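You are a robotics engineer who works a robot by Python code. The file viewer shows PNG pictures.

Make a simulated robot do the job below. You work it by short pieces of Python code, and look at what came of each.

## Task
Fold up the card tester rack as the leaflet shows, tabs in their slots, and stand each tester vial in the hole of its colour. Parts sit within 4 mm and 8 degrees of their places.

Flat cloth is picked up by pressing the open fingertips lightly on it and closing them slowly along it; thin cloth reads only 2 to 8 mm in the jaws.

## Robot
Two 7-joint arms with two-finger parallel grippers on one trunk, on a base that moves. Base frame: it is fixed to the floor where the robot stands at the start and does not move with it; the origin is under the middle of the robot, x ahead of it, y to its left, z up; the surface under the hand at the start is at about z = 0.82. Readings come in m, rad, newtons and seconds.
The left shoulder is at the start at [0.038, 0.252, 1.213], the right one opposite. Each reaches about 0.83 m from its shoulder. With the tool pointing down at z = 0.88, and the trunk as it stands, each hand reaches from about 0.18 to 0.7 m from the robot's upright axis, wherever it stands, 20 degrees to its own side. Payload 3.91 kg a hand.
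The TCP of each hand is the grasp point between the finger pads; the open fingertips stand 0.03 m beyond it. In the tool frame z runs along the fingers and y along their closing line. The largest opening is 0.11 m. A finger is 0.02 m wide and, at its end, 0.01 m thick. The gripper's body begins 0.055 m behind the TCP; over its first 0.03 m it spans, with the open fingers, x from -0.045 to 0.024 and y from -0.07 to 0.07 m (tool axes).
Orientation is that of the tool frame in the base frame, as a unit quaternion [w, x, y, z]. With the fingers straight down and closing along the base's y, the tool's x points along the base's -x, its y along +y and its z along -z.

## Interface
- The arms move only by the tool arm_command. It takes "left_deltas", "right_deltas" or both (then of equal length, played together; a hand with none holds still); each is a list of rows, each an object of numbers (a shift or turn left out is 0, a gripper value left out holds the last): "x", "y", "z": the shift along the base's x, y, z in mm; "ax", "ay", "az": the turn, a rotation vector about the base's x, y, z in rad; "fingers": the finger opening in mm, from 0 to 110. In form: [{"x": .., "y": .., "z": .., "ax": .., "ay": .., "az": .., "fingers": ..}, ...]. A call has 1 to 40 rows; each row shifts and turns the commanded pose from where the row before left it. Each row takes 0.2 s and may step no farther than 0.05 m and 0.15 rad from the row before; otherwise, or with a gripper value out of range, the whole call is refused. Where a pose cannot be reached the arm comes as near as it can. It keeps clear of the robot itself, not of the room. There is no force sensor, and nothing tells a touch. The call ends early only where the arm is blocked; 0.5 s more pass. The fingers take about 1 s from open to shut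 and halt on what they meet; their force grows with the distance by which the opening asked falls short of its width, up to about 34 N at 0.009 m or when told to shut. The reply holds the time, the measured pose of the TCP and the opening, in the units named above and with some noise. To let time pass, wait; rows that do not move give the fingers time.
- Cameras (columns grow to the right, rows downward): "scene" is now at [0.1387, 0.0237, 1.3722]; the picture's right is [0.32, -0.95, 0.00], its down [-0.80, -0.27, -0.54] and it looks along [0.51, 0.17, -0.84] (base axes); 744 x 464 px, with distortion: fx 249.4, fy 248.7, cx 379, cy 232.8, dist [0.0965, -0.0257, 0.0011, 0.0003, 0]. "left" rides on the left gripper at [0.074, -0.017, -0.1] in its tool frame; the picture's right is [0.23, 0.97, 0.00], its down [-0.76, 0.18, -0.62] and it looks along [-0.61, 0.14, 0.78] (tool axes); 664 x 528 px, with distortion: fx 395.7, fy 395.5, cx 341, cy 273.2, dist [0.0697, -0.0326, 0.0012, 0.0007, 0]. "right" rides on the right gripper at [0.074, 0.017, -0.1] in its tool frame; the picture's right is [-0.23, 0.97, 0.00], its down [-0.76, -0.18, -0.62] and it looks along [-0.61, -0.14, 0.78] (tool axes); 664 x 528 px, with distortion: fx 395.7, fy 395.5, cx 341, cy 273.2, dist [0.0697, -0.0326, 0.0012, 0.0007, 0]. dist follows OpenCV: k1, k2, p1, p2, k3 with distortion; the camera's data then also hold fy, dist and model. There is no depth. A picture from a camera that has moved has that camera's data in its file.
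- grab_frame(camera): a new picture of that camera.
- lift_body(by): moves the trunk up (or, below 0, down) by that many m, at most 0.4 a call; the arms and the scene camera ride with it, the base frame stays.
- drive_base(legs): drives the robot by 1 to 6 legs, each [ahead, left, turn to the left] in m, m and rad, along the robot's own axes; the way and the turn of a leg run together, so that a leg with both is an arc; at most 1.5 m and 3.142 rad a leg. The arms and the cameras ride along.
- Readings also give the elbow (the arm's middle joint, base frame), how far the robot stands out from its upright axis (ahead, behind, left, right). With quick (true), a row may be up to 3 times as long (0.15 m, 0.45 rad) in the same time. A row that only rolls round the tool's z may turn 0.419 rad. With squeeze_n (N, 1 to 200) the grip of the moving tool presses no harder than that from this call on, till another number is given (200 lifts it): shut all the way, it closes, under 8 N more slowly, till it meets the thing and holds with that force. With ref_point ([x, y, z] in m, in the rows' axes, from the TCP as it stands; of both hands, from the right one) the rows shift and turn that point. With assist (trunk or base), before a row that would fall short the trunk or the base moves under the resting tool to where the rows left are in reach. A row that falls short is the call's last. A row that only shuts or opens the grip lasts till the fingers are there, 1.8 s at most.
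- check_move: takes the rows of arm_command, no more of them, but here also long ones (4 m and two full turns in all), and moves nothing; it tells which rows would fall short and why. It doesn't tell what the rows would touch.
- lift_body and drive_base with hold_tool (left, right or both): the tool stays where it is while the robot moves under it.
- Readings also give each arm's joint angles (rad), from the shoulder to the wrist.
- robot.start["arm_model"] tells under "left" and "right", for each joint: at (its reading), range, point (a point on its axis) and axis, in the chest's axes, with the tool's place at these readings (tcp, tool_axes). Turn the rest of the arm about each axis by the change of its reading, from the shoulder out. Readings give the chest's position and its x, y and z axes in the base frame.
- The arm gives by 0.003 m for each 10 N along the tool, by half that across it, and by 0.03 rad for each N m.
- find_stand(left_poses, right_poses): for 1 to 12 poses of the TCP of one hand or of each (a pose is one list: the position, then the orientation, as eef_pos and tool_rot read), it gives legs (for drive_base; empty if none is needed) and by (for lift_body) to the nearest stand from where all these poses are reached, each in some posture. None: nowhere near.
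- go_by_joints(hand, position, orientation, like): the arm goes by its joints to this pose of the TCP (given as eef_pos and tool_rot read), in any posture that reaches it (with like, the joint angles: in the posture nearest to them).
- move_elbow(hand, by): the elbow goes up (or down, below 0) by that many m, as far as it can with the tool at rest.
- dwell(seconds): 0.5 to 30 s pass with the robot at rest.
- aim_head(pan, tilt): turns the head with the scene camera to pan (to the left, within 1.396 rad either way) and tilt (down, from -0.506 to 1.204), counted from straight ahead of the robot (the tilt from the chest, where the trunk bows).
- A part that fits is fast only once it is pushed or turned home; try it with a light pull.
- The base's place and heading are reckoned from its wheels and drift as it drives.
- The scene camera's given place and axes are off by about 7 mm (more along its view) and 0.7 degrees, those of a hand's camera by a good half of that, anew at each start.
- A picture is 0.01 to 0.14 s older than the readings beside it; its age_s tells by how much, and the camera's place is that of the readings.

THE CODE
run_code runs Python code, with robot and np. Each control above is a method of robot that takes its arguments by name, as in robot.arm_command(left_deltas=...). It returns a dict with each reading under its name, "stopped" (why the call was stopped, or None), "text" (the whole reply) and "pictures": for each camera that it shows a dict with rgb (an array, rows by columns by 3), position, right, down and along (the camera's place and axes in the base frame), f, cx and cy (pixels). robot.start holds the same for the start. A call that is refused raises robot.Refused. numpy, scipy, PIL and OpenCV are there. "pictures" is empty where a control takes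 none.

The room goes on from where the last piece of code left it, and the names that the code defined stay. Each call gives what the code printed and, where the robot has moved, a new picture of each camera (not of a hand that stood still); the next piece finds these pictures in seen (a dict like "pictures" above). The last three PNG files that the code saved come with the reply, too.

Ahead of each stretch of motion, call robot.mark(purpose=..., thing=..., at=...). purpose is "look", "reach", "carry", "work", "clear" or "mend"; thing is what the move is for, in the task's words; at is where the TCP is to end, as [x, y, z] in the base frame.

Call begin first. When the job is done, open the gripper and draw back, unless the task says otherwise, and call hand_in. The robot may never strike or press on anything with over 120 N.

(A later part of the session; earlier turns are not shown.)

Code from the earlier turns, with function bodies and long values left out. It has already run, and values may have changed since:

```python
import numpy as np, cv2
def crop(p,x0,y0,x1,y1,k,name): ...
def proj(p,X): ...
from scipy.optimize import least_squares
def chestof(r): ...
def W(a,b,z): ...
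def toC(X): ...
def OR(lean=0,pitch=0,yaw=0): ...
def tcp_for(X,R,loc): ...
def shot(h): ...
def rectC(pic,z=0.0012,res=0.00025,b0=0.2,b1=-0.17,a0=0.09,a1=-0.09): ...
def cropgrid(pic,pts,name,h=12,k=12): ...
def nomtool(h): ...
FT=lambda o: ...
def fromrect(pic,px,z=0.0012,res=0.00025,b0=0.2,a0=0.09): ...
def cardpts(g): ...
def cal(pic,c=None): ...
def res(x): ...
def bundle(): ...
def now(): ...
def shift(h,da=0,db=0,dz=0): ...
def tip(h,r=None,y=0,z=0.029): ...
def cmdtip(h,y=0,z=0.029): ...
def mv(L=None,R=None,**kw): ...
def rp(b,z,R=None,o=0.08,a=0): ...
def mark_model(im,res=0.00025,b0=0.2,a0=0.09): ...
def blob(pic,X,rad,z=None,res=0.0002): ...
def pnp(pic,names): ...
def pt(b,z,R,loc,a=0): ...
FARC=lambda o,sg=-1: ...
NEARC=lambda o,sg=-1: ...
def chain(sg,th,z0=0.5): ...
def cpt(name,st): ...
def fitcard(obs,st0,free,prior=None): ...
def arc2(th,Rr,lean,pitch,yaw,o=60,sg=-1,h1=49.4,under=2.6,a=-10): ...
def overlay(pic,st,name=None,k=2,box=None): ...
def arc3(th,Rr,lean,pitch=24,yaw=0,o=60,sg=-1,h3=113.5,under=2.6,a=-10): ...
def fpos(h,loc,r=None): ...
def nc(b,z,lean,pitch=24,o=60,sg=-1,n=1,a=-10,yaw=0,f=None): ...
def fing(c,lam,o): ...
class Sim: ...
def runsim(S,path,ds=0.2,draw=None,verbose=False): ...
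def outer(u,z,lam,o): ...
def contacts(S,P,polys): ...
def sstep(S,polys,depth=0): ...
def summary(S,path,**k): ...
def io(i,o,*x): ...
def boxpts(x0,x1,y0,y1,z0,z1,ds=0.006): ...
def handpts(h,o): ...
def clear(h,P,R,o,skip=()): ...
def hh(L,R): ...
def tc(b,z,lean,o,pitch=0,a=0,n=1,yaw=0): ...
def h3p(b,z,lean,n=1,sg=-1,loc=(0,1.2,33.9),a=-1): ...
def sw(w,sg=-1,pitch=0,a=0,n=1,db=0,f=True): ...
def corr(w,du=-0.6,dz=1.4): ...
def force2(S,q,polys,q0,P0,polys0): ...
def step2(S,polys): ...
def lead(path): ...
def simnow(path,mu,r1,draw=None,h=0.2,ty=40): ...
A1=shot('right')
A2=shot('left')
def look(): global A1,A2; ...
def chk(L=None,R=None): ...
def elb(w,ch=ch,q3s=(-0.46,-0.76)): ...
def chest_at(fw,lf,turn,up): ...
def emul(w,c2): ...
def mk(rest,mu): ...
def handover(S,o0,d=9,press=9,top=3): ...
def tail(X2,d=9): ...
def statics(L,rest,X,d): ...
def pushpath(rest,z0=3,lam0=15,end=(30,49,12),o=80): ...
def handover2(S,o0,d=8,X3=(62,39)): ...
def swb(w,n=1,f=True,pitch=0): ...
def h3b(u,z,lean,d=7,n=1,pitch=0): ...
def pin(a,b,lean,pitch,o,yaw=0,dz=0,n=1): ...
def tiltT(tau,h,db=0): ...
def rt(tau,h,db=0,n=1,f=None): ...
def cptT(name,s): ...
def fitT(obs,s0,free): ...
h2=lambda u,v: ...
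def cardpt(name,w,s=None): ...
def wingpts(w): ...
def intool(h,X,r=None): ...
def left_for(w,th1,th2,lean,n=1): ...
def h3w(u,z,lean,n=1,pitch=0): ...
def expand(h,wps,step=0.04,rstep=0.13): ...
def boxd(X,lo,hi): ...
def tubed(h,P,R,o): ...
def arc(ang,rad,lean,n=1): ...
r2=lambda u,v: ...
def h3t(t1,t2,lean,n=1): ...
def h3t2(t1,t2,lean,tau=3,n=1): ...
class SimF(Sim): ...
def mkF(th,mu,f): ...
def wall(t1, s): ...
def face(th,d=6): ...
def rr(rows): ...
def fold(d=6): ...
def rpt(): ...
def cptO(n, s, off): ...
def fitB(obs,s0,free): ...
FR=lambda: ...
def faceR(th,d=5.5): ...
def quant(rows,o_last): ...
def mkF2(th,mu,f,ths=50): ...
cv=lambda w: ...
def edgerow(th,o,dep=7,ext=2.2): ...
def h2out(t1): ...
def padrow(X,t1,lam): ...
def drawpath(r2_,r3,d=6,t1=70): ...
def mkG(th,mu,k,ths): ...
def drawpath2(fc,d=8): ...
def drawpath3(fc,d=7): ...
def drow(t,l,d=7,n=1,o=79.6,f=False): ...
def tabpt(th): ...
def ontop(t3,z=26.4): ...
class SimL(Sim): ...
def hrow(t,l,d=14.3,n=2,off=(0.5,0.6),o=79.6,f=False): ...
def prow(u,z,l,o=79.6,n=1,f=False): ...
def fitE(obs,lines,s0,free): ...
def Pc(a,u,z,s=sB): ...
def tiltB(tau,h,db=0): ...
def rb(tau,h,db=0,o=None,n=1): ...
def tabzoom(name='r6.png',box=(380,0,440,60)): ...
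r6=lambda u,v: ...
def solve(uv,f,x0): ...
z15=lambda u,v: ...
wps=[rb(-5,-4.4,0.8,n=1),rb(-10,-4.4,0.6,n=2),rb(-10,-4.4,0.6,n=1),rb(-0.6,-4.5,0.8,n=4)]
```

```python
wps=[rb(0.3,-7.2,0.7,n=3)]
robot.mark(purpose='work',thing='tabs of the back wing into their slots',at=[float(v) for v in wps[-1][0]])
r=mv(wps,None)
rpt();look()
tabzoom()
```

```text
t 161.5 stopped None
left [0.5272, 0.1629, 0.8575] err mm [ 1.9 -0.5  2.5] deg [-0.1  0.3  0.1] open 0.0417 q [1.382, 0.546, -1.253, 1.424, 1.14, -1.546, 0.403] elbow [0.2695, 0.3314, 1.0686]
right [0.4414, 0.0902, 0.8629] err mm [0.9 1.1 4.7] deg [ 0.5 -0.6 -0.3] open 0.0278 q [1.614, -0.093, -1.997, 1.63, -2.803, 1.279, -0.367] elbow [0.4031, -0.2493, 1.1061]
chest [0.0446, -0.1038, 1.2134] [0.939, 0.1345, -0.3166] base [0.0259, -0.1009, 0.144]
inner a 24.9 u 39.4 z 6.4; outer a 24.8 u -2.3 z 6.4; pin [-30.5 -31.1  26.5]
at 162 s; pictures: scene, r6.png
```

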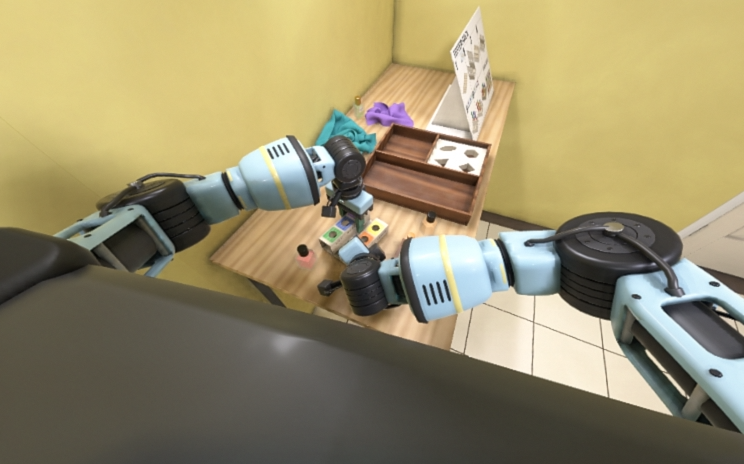

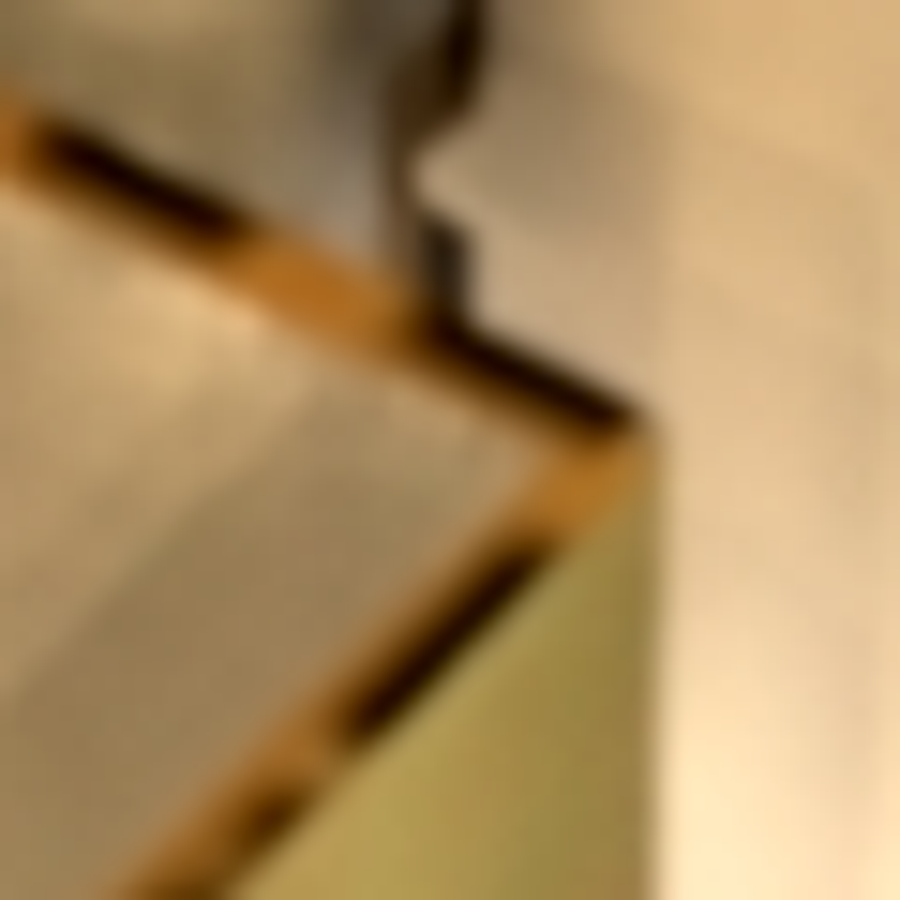

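```python
wps=[rb(1.0,-7.3,0.7,o=40.1,n=1),rb(2.0,-7.6,0.7,n=2),rb(2.4,-8.2,0.8,o=33,n=1),rb(4.2,-11.0,1.0,n=3),rb(4.2,-11.0,1.0,n=1)]
robot.mark(purpose='work',thing='tabs of the back wing into their slots',at=[float(v) for v in wps[-1][0]])
r=mv(wps,None,squeeze_n=32)
rpt();look()
crop(A2,0,0,664,528,2,'l.png')
crop(A1,150,0,664,400,2,'r.png')
tabzoom()
```

```text
t 163.3 stopped None
left [0.5265, 0.1628, 0.8568] err mm [1.9 1.9 7.1] deg [-1.6  0.7  0.2] open 0.0411 q [1.388, 0.534, -1.271, 1.431, 1.103, -1.559, 0.428] elbow [0.2722, 0.3309, 1.0683]
right [0.4414, 0.0902, 0.8628] err mm [0.9 1.1 4.6] deg [ 0.5 -0.7 -0.4] open 0.0279 q [1.614, -0.093, -1.997, 1.628, -2.805, 1.279, -0.367] elbow [0.4004, -0.2474, 1.102]
chest [0.0446, -0.1039, 1.2135] [0.9391, 0.1345, -0.3162] base [0.0259, -0.1008, 0.146]
inner a 24.3 u 38.1 z 4.8; outer a 24.1 u -3.0 z 6.6; pin [-30.5 -31.1  26.5]
at 163 s; pictures: scene, l.png, r.png, r6.png
```

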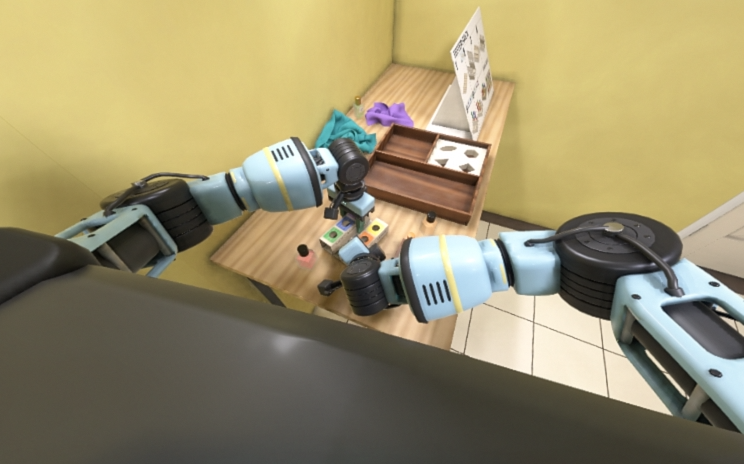

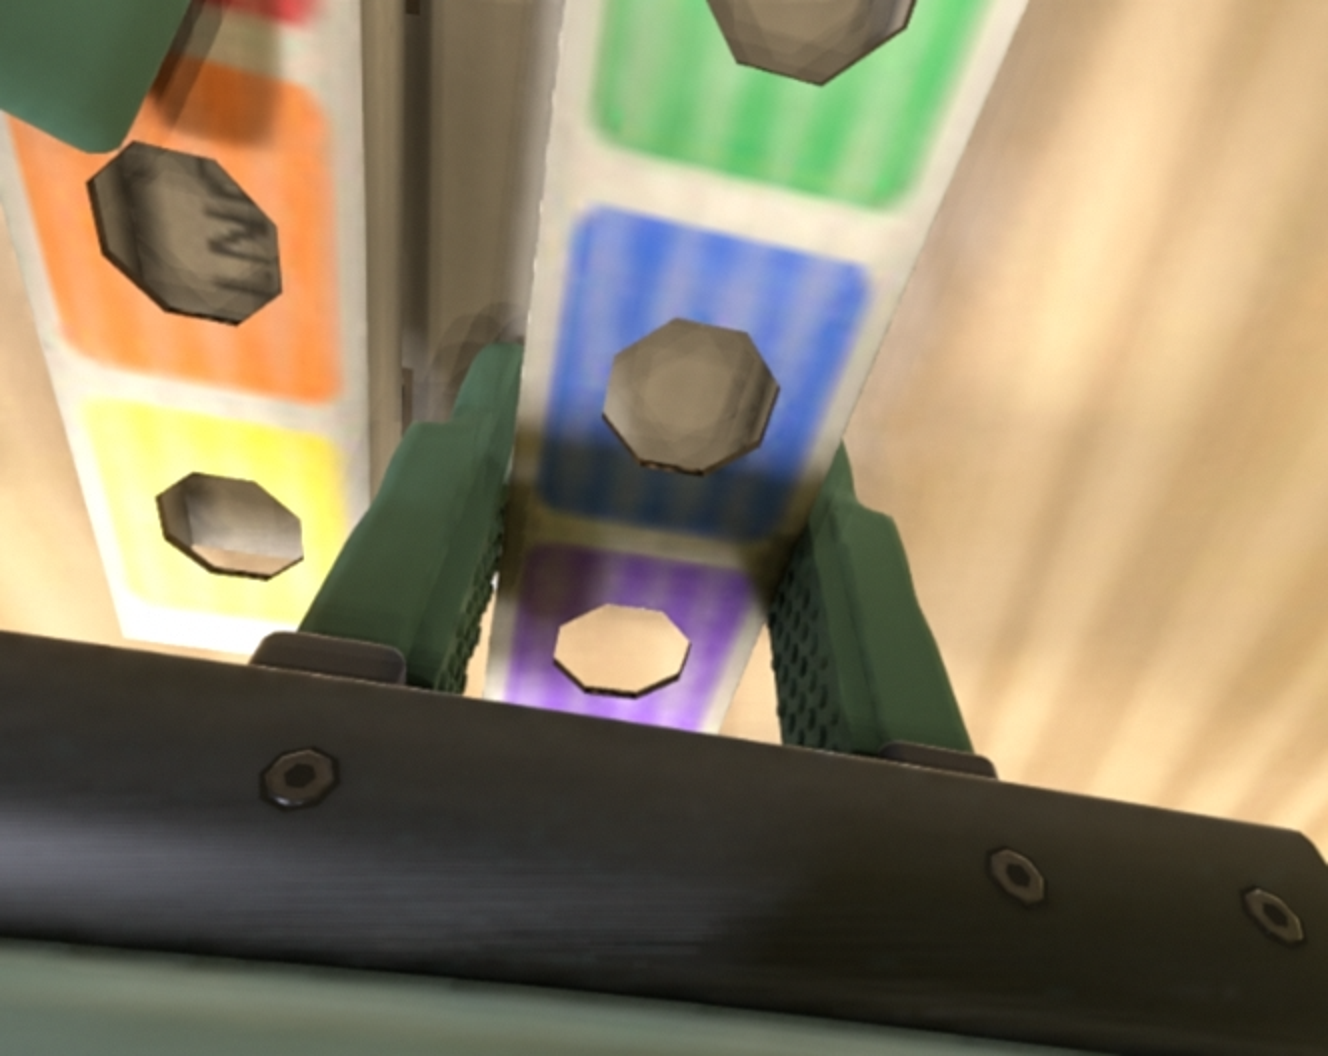

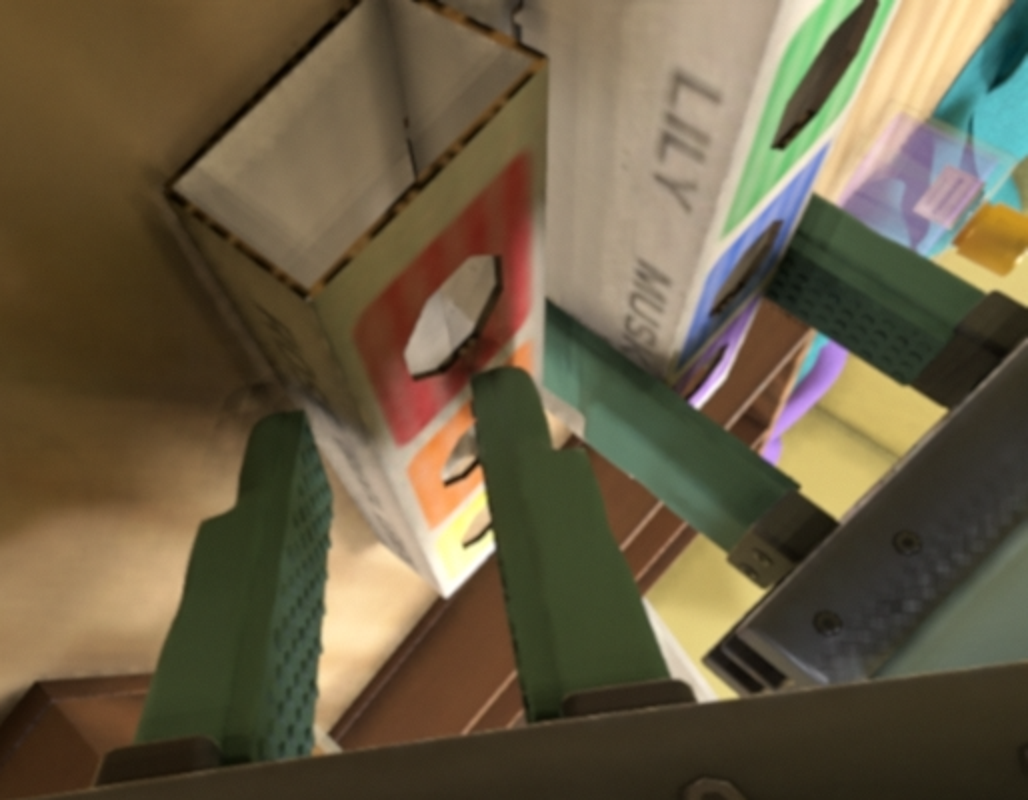

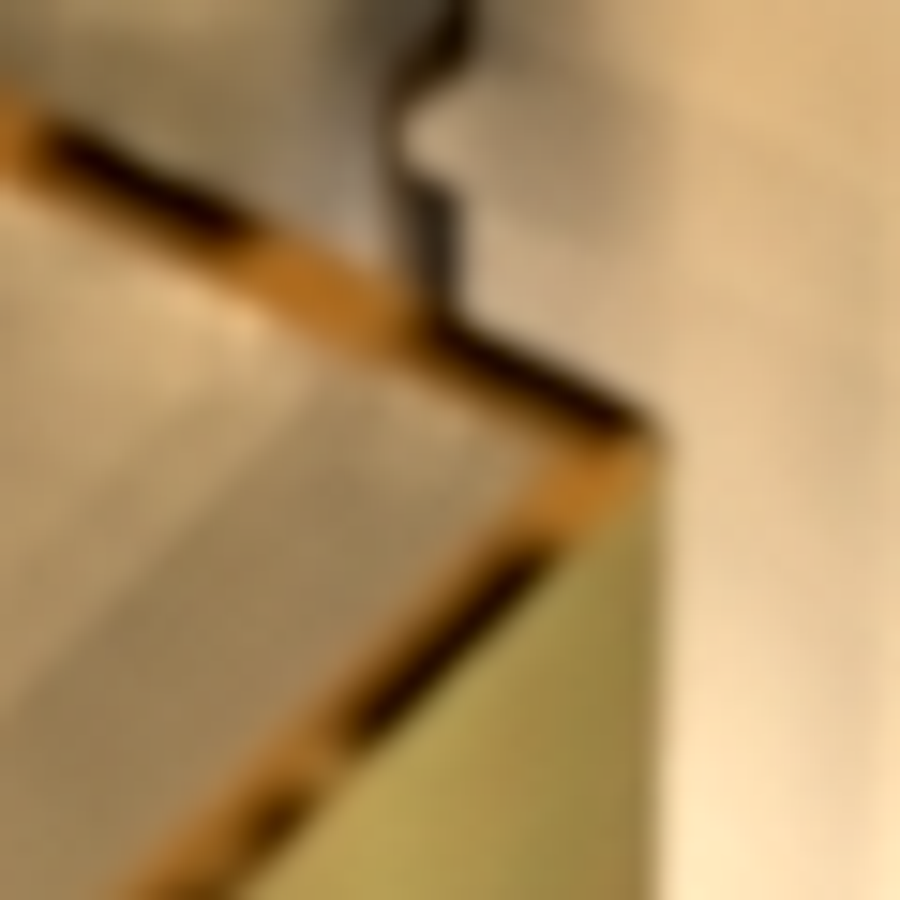

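```python
wps=[rb(2.8,-5.2,1.3,n=2),rb(2.6,-4.4,1.3,o=47,n=1),rb(2.3,-4.0,1.3,n=2)]
robot.mark(purpose='work',thing='check the tabs of the back wing',at=[float(v) for v in wps[-1][0]])
r=mv(wps,None)
rpt();look()
crop(A2,0,0,664,528,2,'l.png')
crop(A1,150,0,664,400,2,'r.png')
tabzoom()
```

```text
t 165.1 stopped None
left [0.5241, 0.1629, 0.8585] err mm [-0.9  0.4  1.1] deg [0.3 0.2 0.2] open 0.0468 q [1.386, 0.541, -1.267, 1.445, 1.101, -1.564, 0.435] elbow [0.2717, 0.331, 1.0698]
right [0.4415, 0.0902, 0.863] err mm [1.  1.1 4.8] deg [ 0.5 -0.6 -0.2] open 0.0278 q [1.614, -0.093, -1.995, 1.63, -2.803, 1.279, -0.368] elbow [0.4039, -0.2478, 1.1066]
chest [0.0446, -0.104, 1.2127] [0.9389, 0.1345, -0.3169] base [0.0259, -0.1008, 0.144]
inner a 22.0 u 41.5 z 6.4; outer a 21.8 u -5.3 z 8.5; pin [-30.5 -31.1  26.6]
at 165 s; pictures: scene, left, l.png, r.png, r6.png
```

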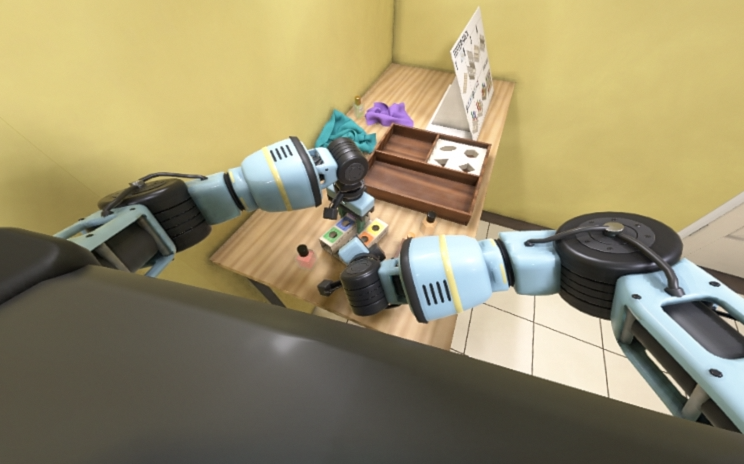

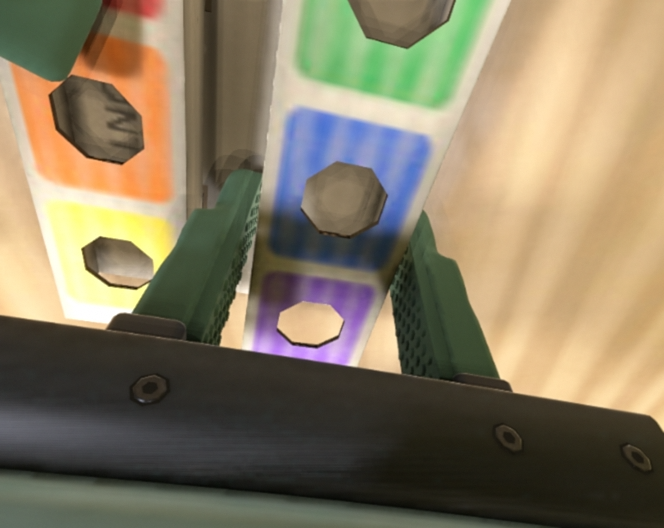

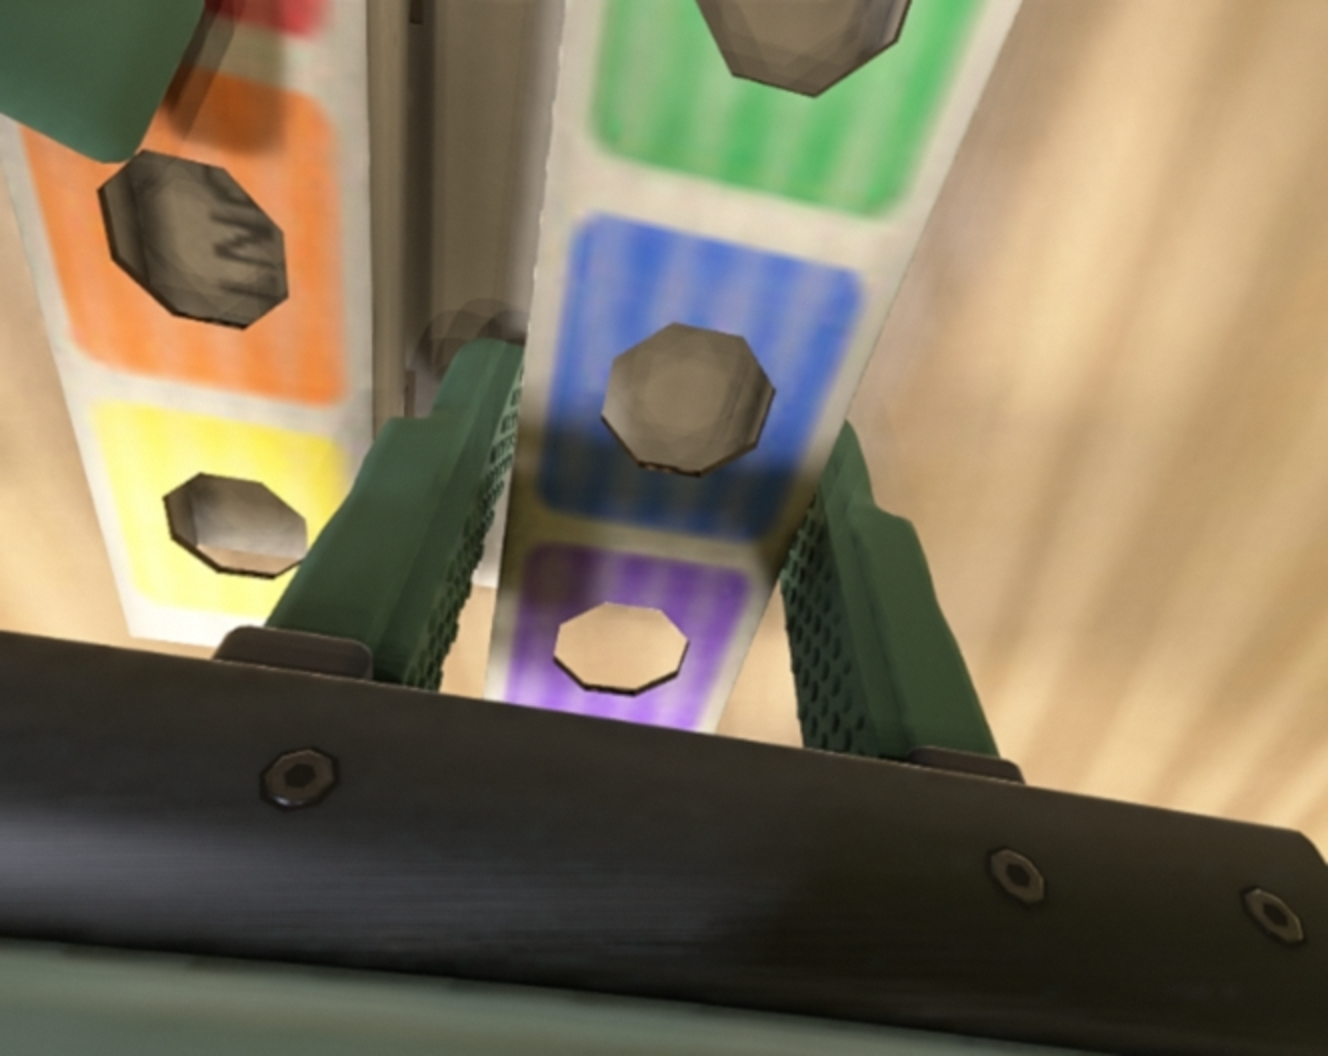

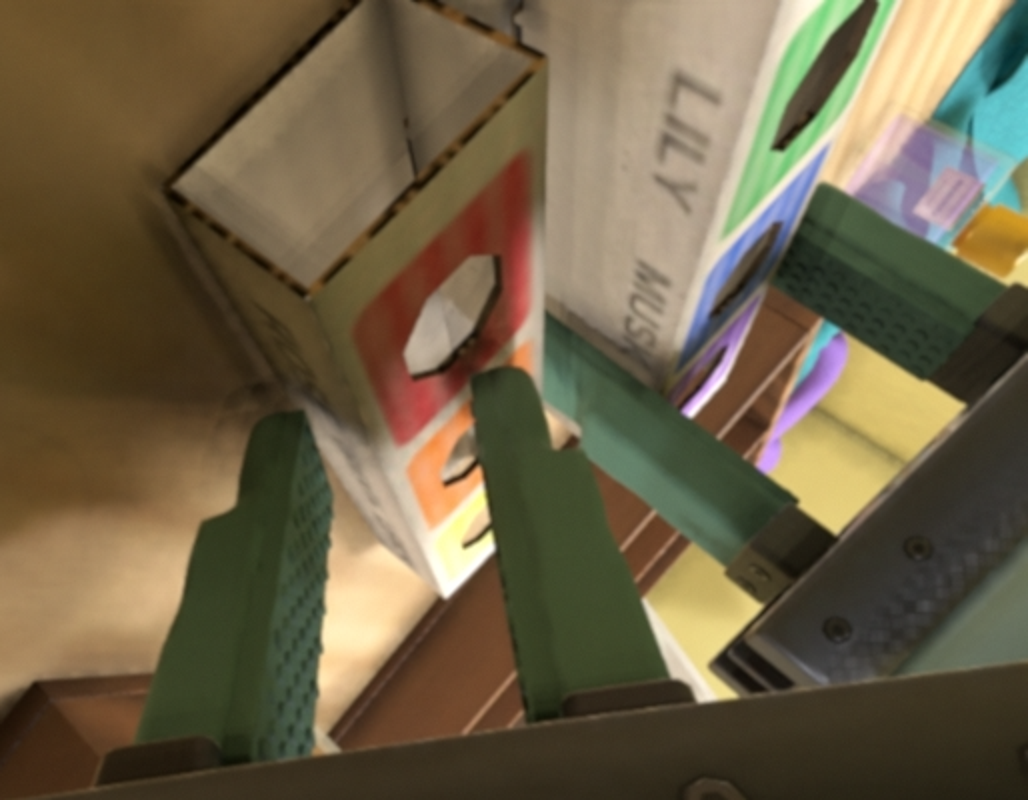

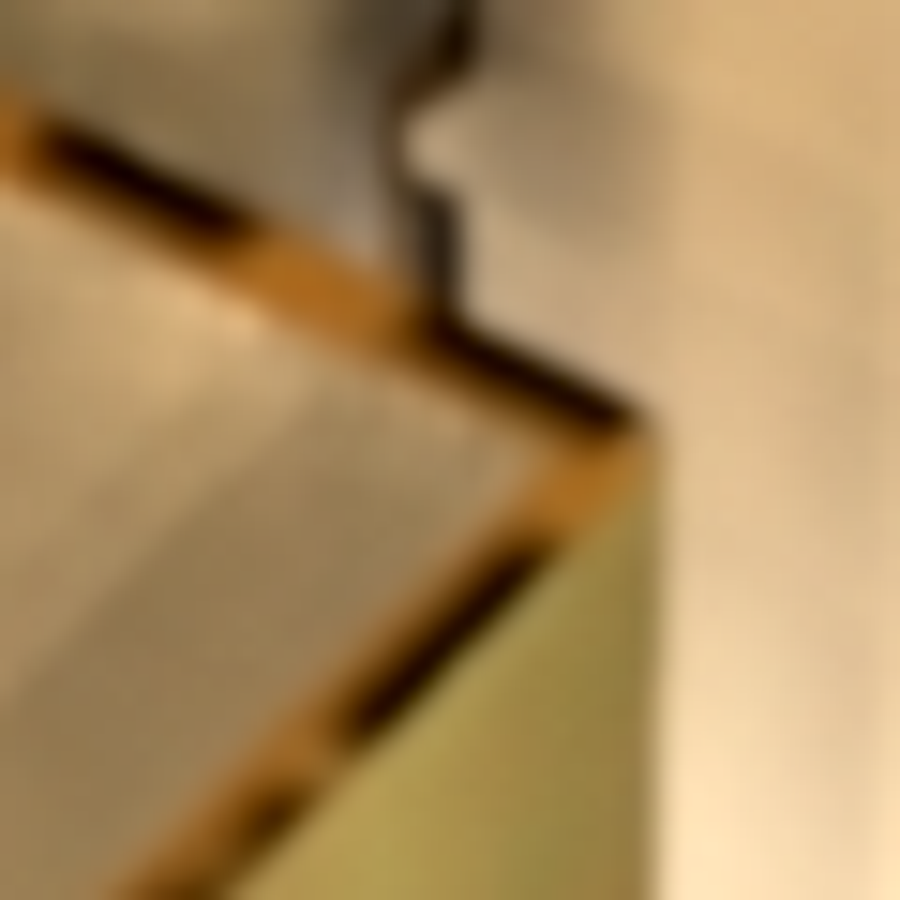

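```python
obs=[(A2,(1,1,0,19.4),h2(688,399),1.3),(A2,(1,1,45.5,19.4),h2(621,648),1.3),(A2,(-1,1,0,19.25),h2(193,239)),(A2,(-1,1,45.5,19.25),h2(235,525))]
def tube(sg,t1,gap):
    """angles of a latched tube for outer-wall angle t1"""
    f=lambda v:chain(sg,(t1,v[0],v[1]))[0][3]-[sg*gap,0.5+0.7]
    return np.r_[t1,least_squares(f,[90,90]).x]
print(tube(1,90,12.5),tube(-1,90,12.9))
def state(v): return np.r_[v[0],v[1],v[2],tube(-1,v[3],12.9),tube(1,v[4],12.5),0,v[5]]
def line_res(pic,A,B,uv):
    X=np.linspace(A,B,300);p=proj(cal(pic),X);i=np.argmin(np.linalg.norm(p-uv,axis=1));i=min(max(i,1),298);t=p[i+1]-p[i-1];t/=np.linalg.norm(t);return t[0]*(p[i]-uv)[1]-t[1]*(p[i]-uv)[0]
def f(v):
    s=state(v)
    res=[proj(cal(o[0]),cptO(o[1],s,o[3]) if len(o)>3 else cptT(o[1],s))[0]-o[2] for o in obs]
    # front slots' edge towards the back tube: b=-12.05+1.8
    for a,uv in((26,h2(414,372)),(-26,h2(421,23))):
        res.append(proj(cal(A2),cptT((0,-10.3,a),s))[0]-uv)
    return np.r_[np.concatenate(res)]
o=least_squares(f,[0,1,0,90,90,-0.5],diff_step=1e-3,x_scale=1);print(o.x.round(1),o.fun.round(1))
overlay(A2,state(o.x)[:9],'o.png');
```

```text
[90.     89.8527 90.1471] [90.     89.2559 90.7368]
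[-0.1  0.9  0.3 89.8 91.3 -2.5] [-0.8  1.5  0.6  0.5 -0.5  1.   0.5 -1.2  1.1 -2.  -0.4 -0.6]
at 165 s; pictures: o.png
```

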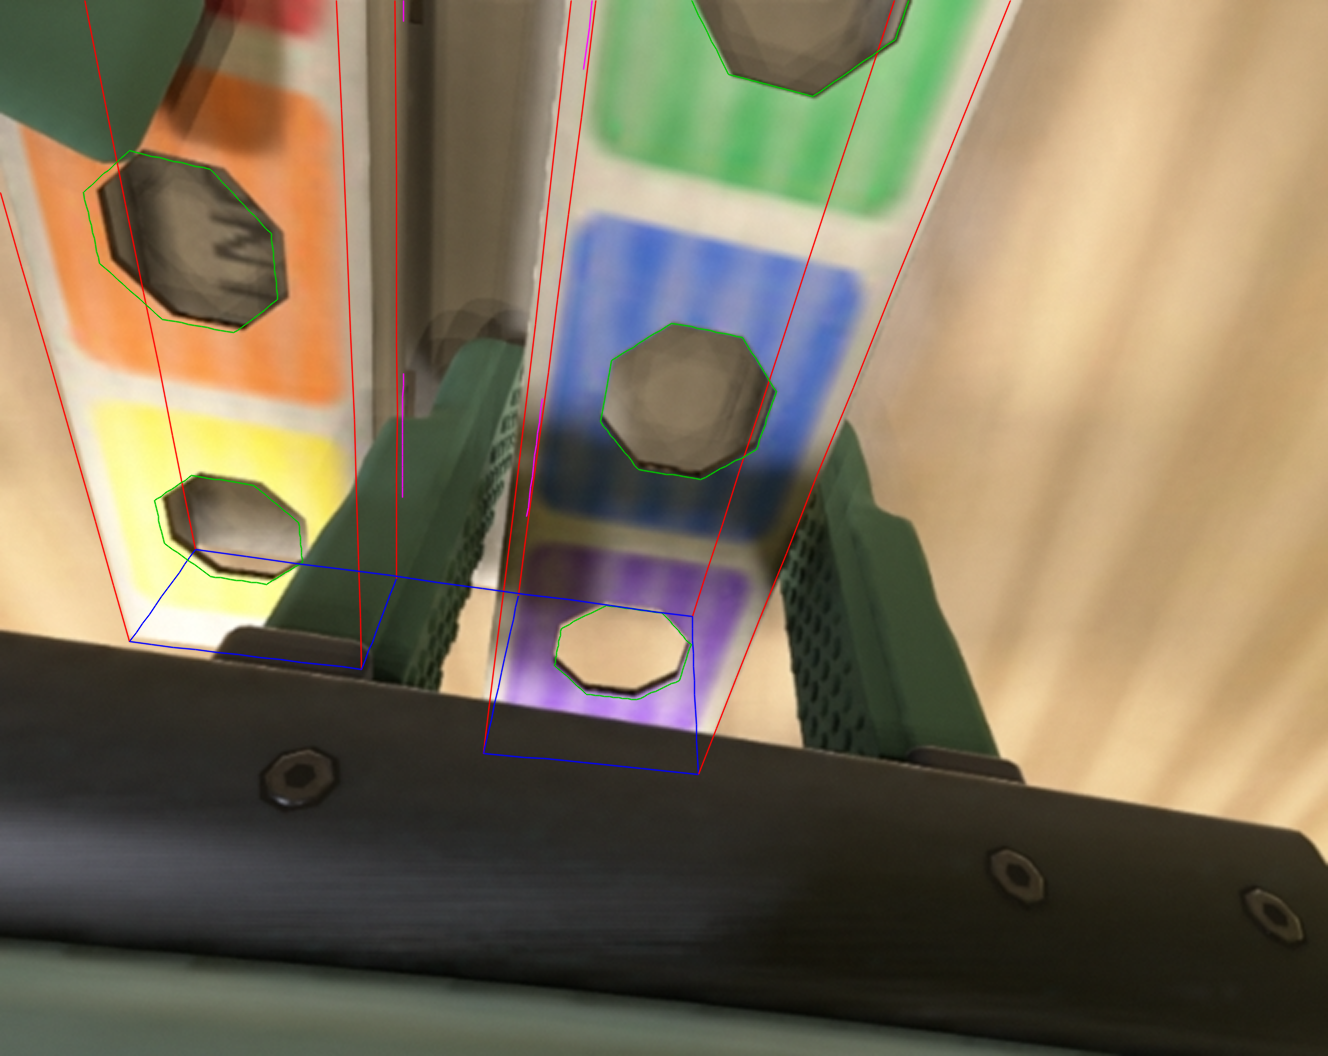

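```python
wps=[rb(1.7,-4.0,1.2,n=1),rb(1.7,-4.0,1.2,o=37,n=1),rb(1.7,-4.0,1.2,n=2),rb(1.7,2.0,1.1,n=3)]
robot.mark(purpose='work',thing='light pull on the tabs of the back wing',at=[float(v) for v in wps[-1][0]])
r=mv(wps,None,squeeze_n=1)
rpt();look()
crop(A2,0,0,664,528,2,'l.png')
crop(A1,150,0,664,400,2,'r.png')
tabzoom()
```

```text
t 167.2 stopped None
left [0.5249, 0.1625, 0.8617] err mm [-0.2 -0.3 -2. ] deg [0.4 0.3 0.1] open 0.0418 q [1.388, 0.546, -1.258, 1.45, 1.115, -1.569, 0.428] elbow [0.2721, 0.3335, 1.0726]
right [0.4404, 0.0904, 0.8637] err mm [-0.1  1.3  5.5] deg [ 0.5 -0.6 -0.3] open 0.0278 q [1.616, -0.091, -1.995, 1.632, -2.805, 1.283, -0.367] elbow [0.4039, -0.2478, 1.1066]
chest [0.0445, -0.1042, 1.2127] [0.9389, 0.1345, -0.3169] base [0.0259, -0.1009, 0.144]
inner a 22.7 u 39.4 z 9.9; outer a 22.6 u -2.4 z 11.4; pin [-31.6 -31.2  27.3]
at 167 s; pictures: scene, left, l.png, r.png, r6.png
```

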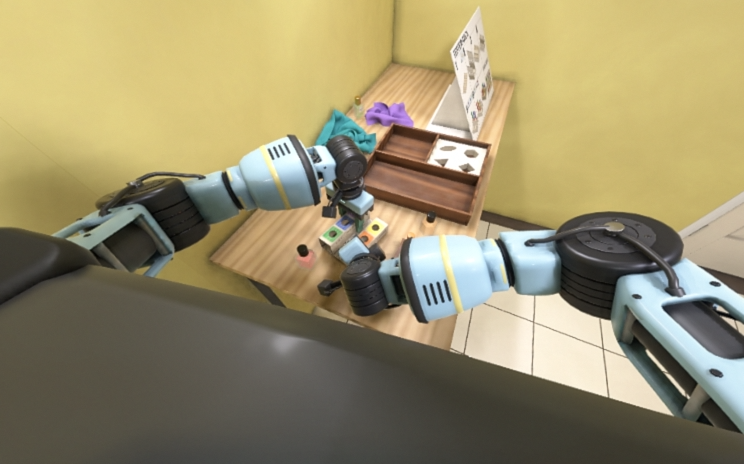

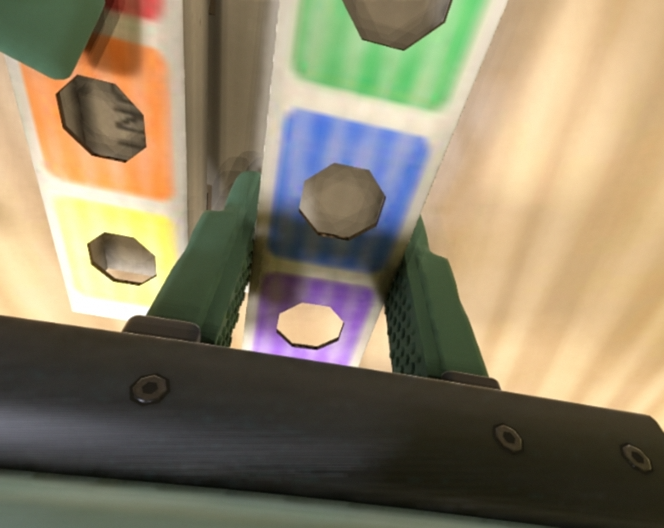

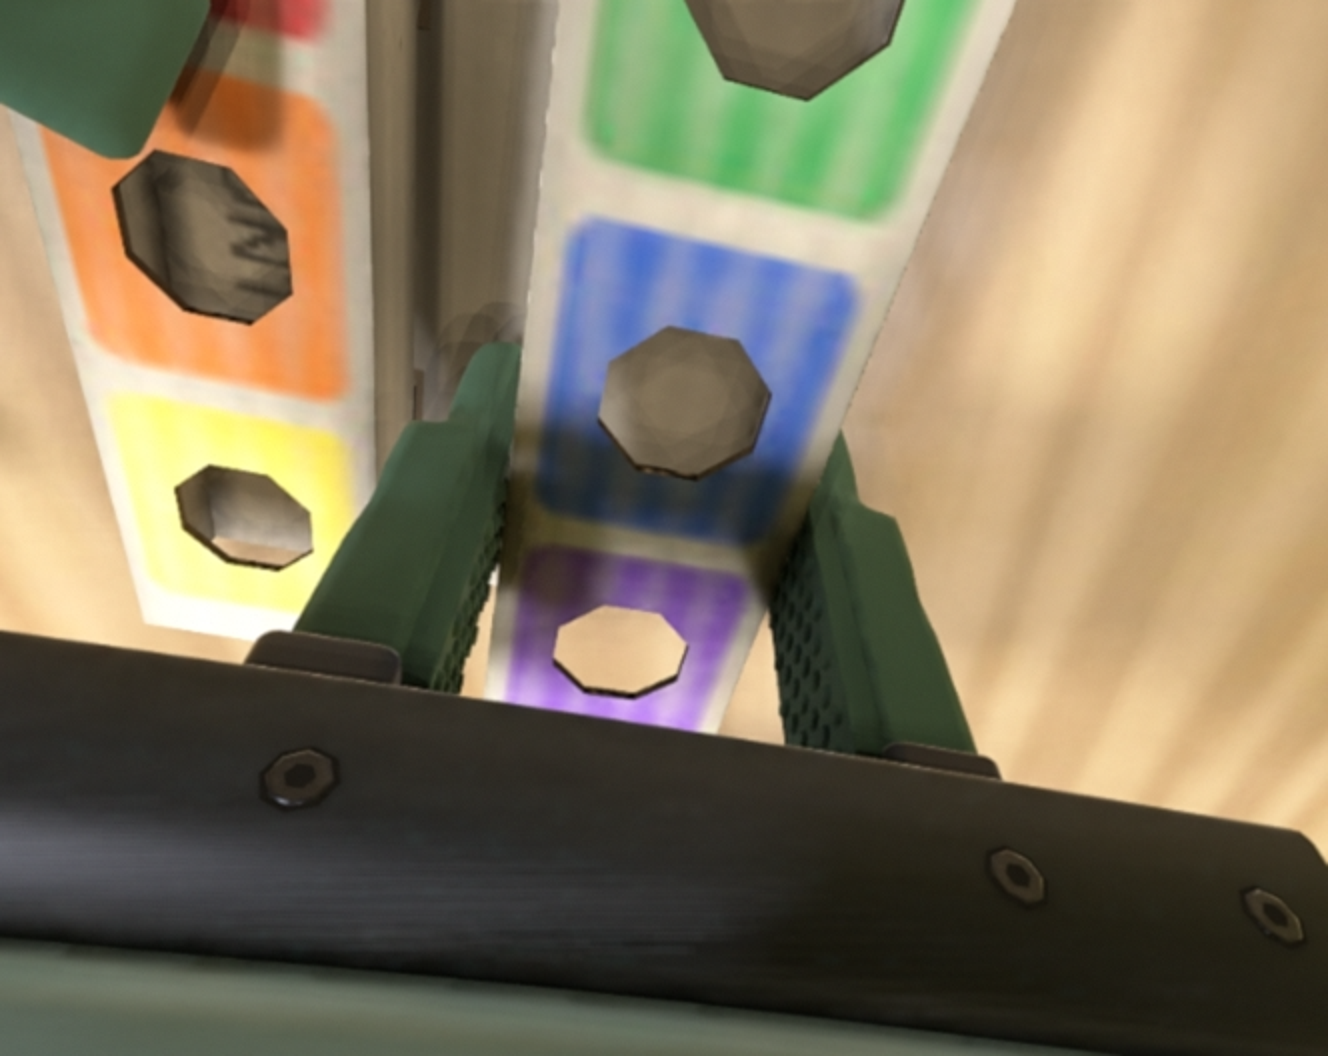

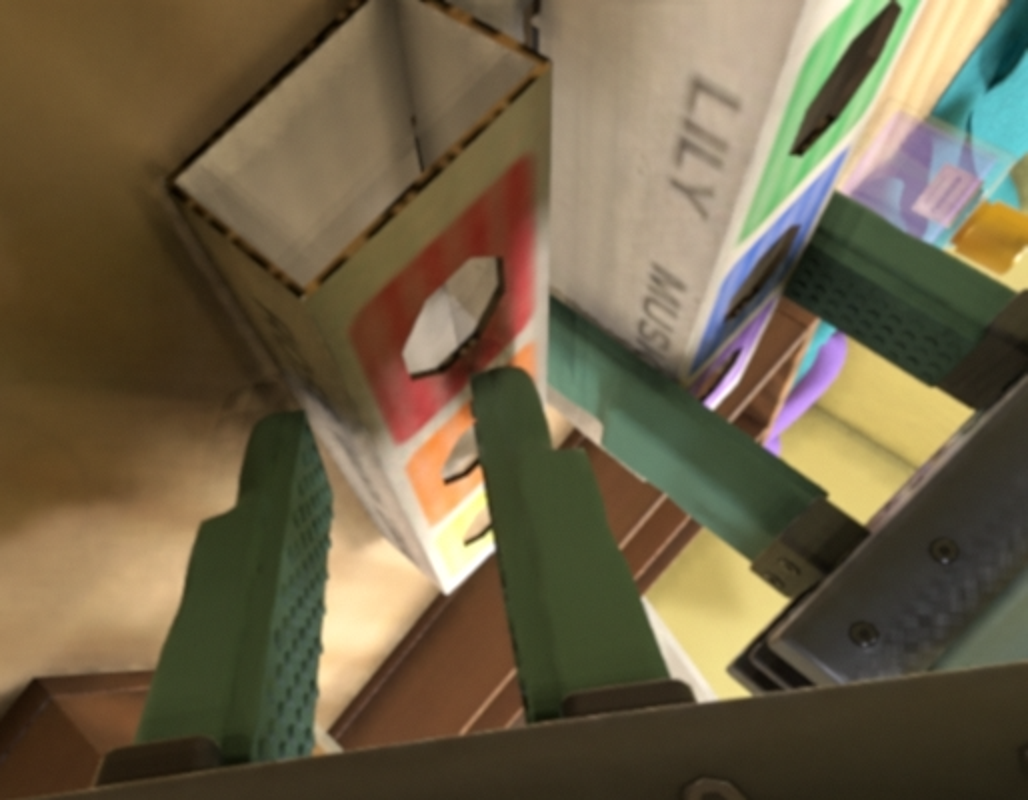

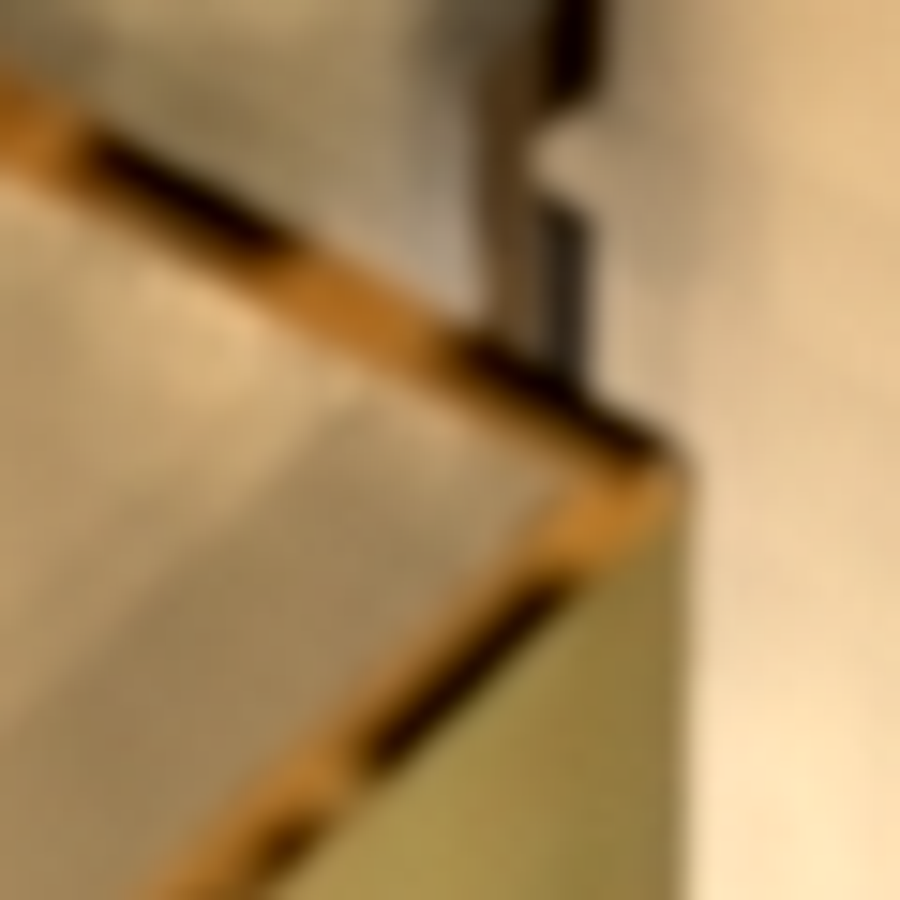

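```python
wps=[rb(-2,-3.0,1.0,n=2),rb(-9,-4.2,0.7,n=2),rb(-9,-4.2,0.7,n=1),rb(-0.5,-4.3,0.8,n=4)]
robot.mark(purpose='work',thing='tabs of the back wing, lifted clear and back over their slots',at=[float(v) for v in wps[-1][0]])
r=mv(wps,None)
rpt();look()
crop(A1,150,0,664,400,2,'r.png')
tabzoom()
```

```text
t 169.3 stopped None
left [0.5263, 0.165, 0.8574] err mm [ 0.8  1.  -0.8] deg [0.2 0.4 0. ] open 0.0418 q [1.391, 0.552, -1.262, 1.422, 1.157, -1.539, 0.396] elbow [0.2722, 0.3337, 1.074]
right [0.4408, 0.0899, 0.8627] err mm [0.3 0.8 4.5] deg [ 0.5 -0.6 -0.3] open 0.0279 q [1.614, -0.093, -1.995, 1.628, -2.805, 1.281, -0.367] elbow [0.4016, -0.2507, 1.1043]
chest [0.0448, -0.1039, 1.2125] [0.9387, 0.1344, -0.3175] base [0.0259, -0.1008, 0.144]
inner a 23.3 u 37.9 z 6.4; outer a 23.3 u -3.9 z 6.2; pin [-31.  -31.6  26.3]
at 169 s; pictures: scene, left, r.png, r6.png
```

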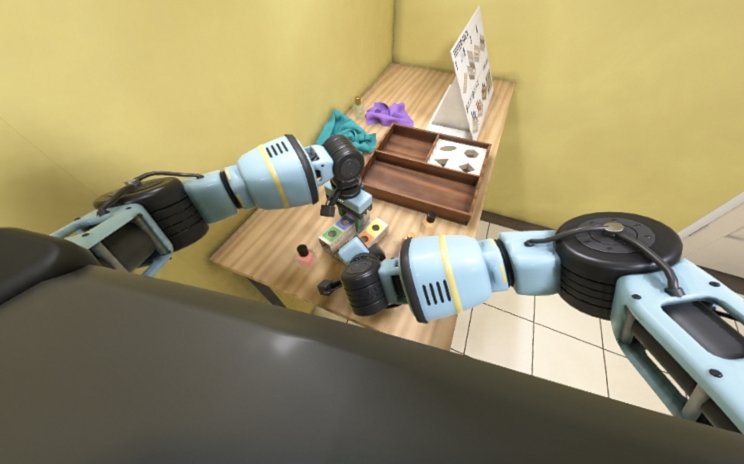

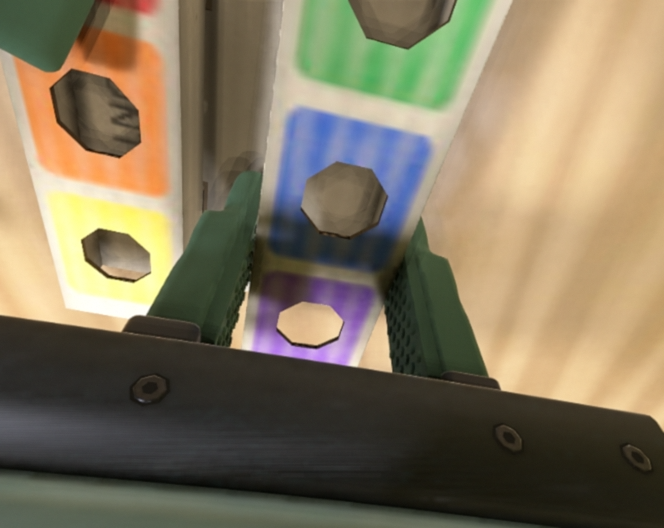

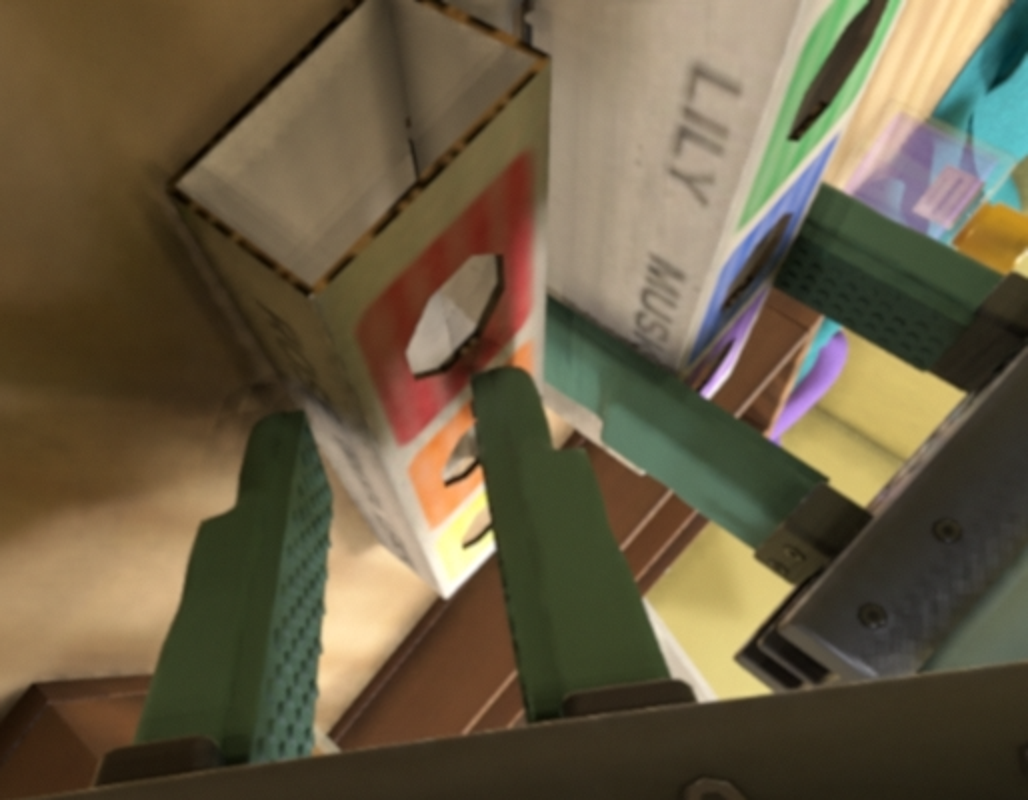

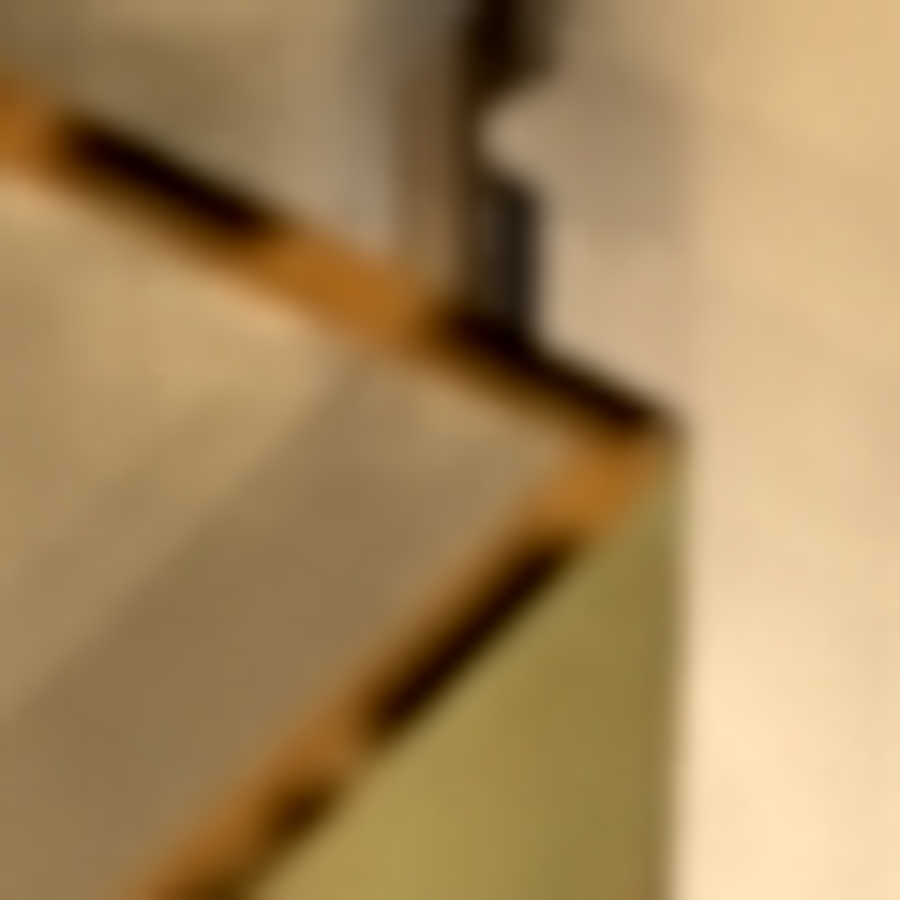

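```python
wps=[rb(-0.3,-4.3,1.8,o=43.2,n=1),rb(-0.3,-4.3,1.8,n=1),rb(0.3,-5.6,1.8,n=3)]
robot.mark(purpose='work',thing='tabs of the back wing into their slots',at=[float(v) for v in wps[-1][0]])
r=mv(wps,None,squeeze_n=25)
rpt();look()
tabzoom()
```

```text
t 170.5 stopped None
left [0.5264, 0.1645, 0.857] err mm [0.8 0.1 0.4] deg [-0.1  0.3 -0.1] open 0.0437 q [1.389, 0.552, -1.265, 1.426, 1.147, -1.538, 0.4] elbow [0.2711, 0.3332, 1.0687]
right [0.4408, 0.0899, 0.8628] err mm [0.3 0.8 4.6] deg [ 0.5 -0.6 -0.3] open 0.0279 q [1.614, -0.093, -1.995, 1.628, -2.805, 1.279, -0.368] elbow [0.4016, -0.2507, 1.1043]
chest [0.0446, -0.1041, 1.2125] [0.9387, 0.1345, -0.3174] base [0.0259, -0.1009, 0.144]
inner a 23.6 u 39.0 z 5.9; outer a 23.7 u -4.7 z 5.9; pin [-31.  -31.6  26.4]
at 170 s; pictures: scene, r6.png
```

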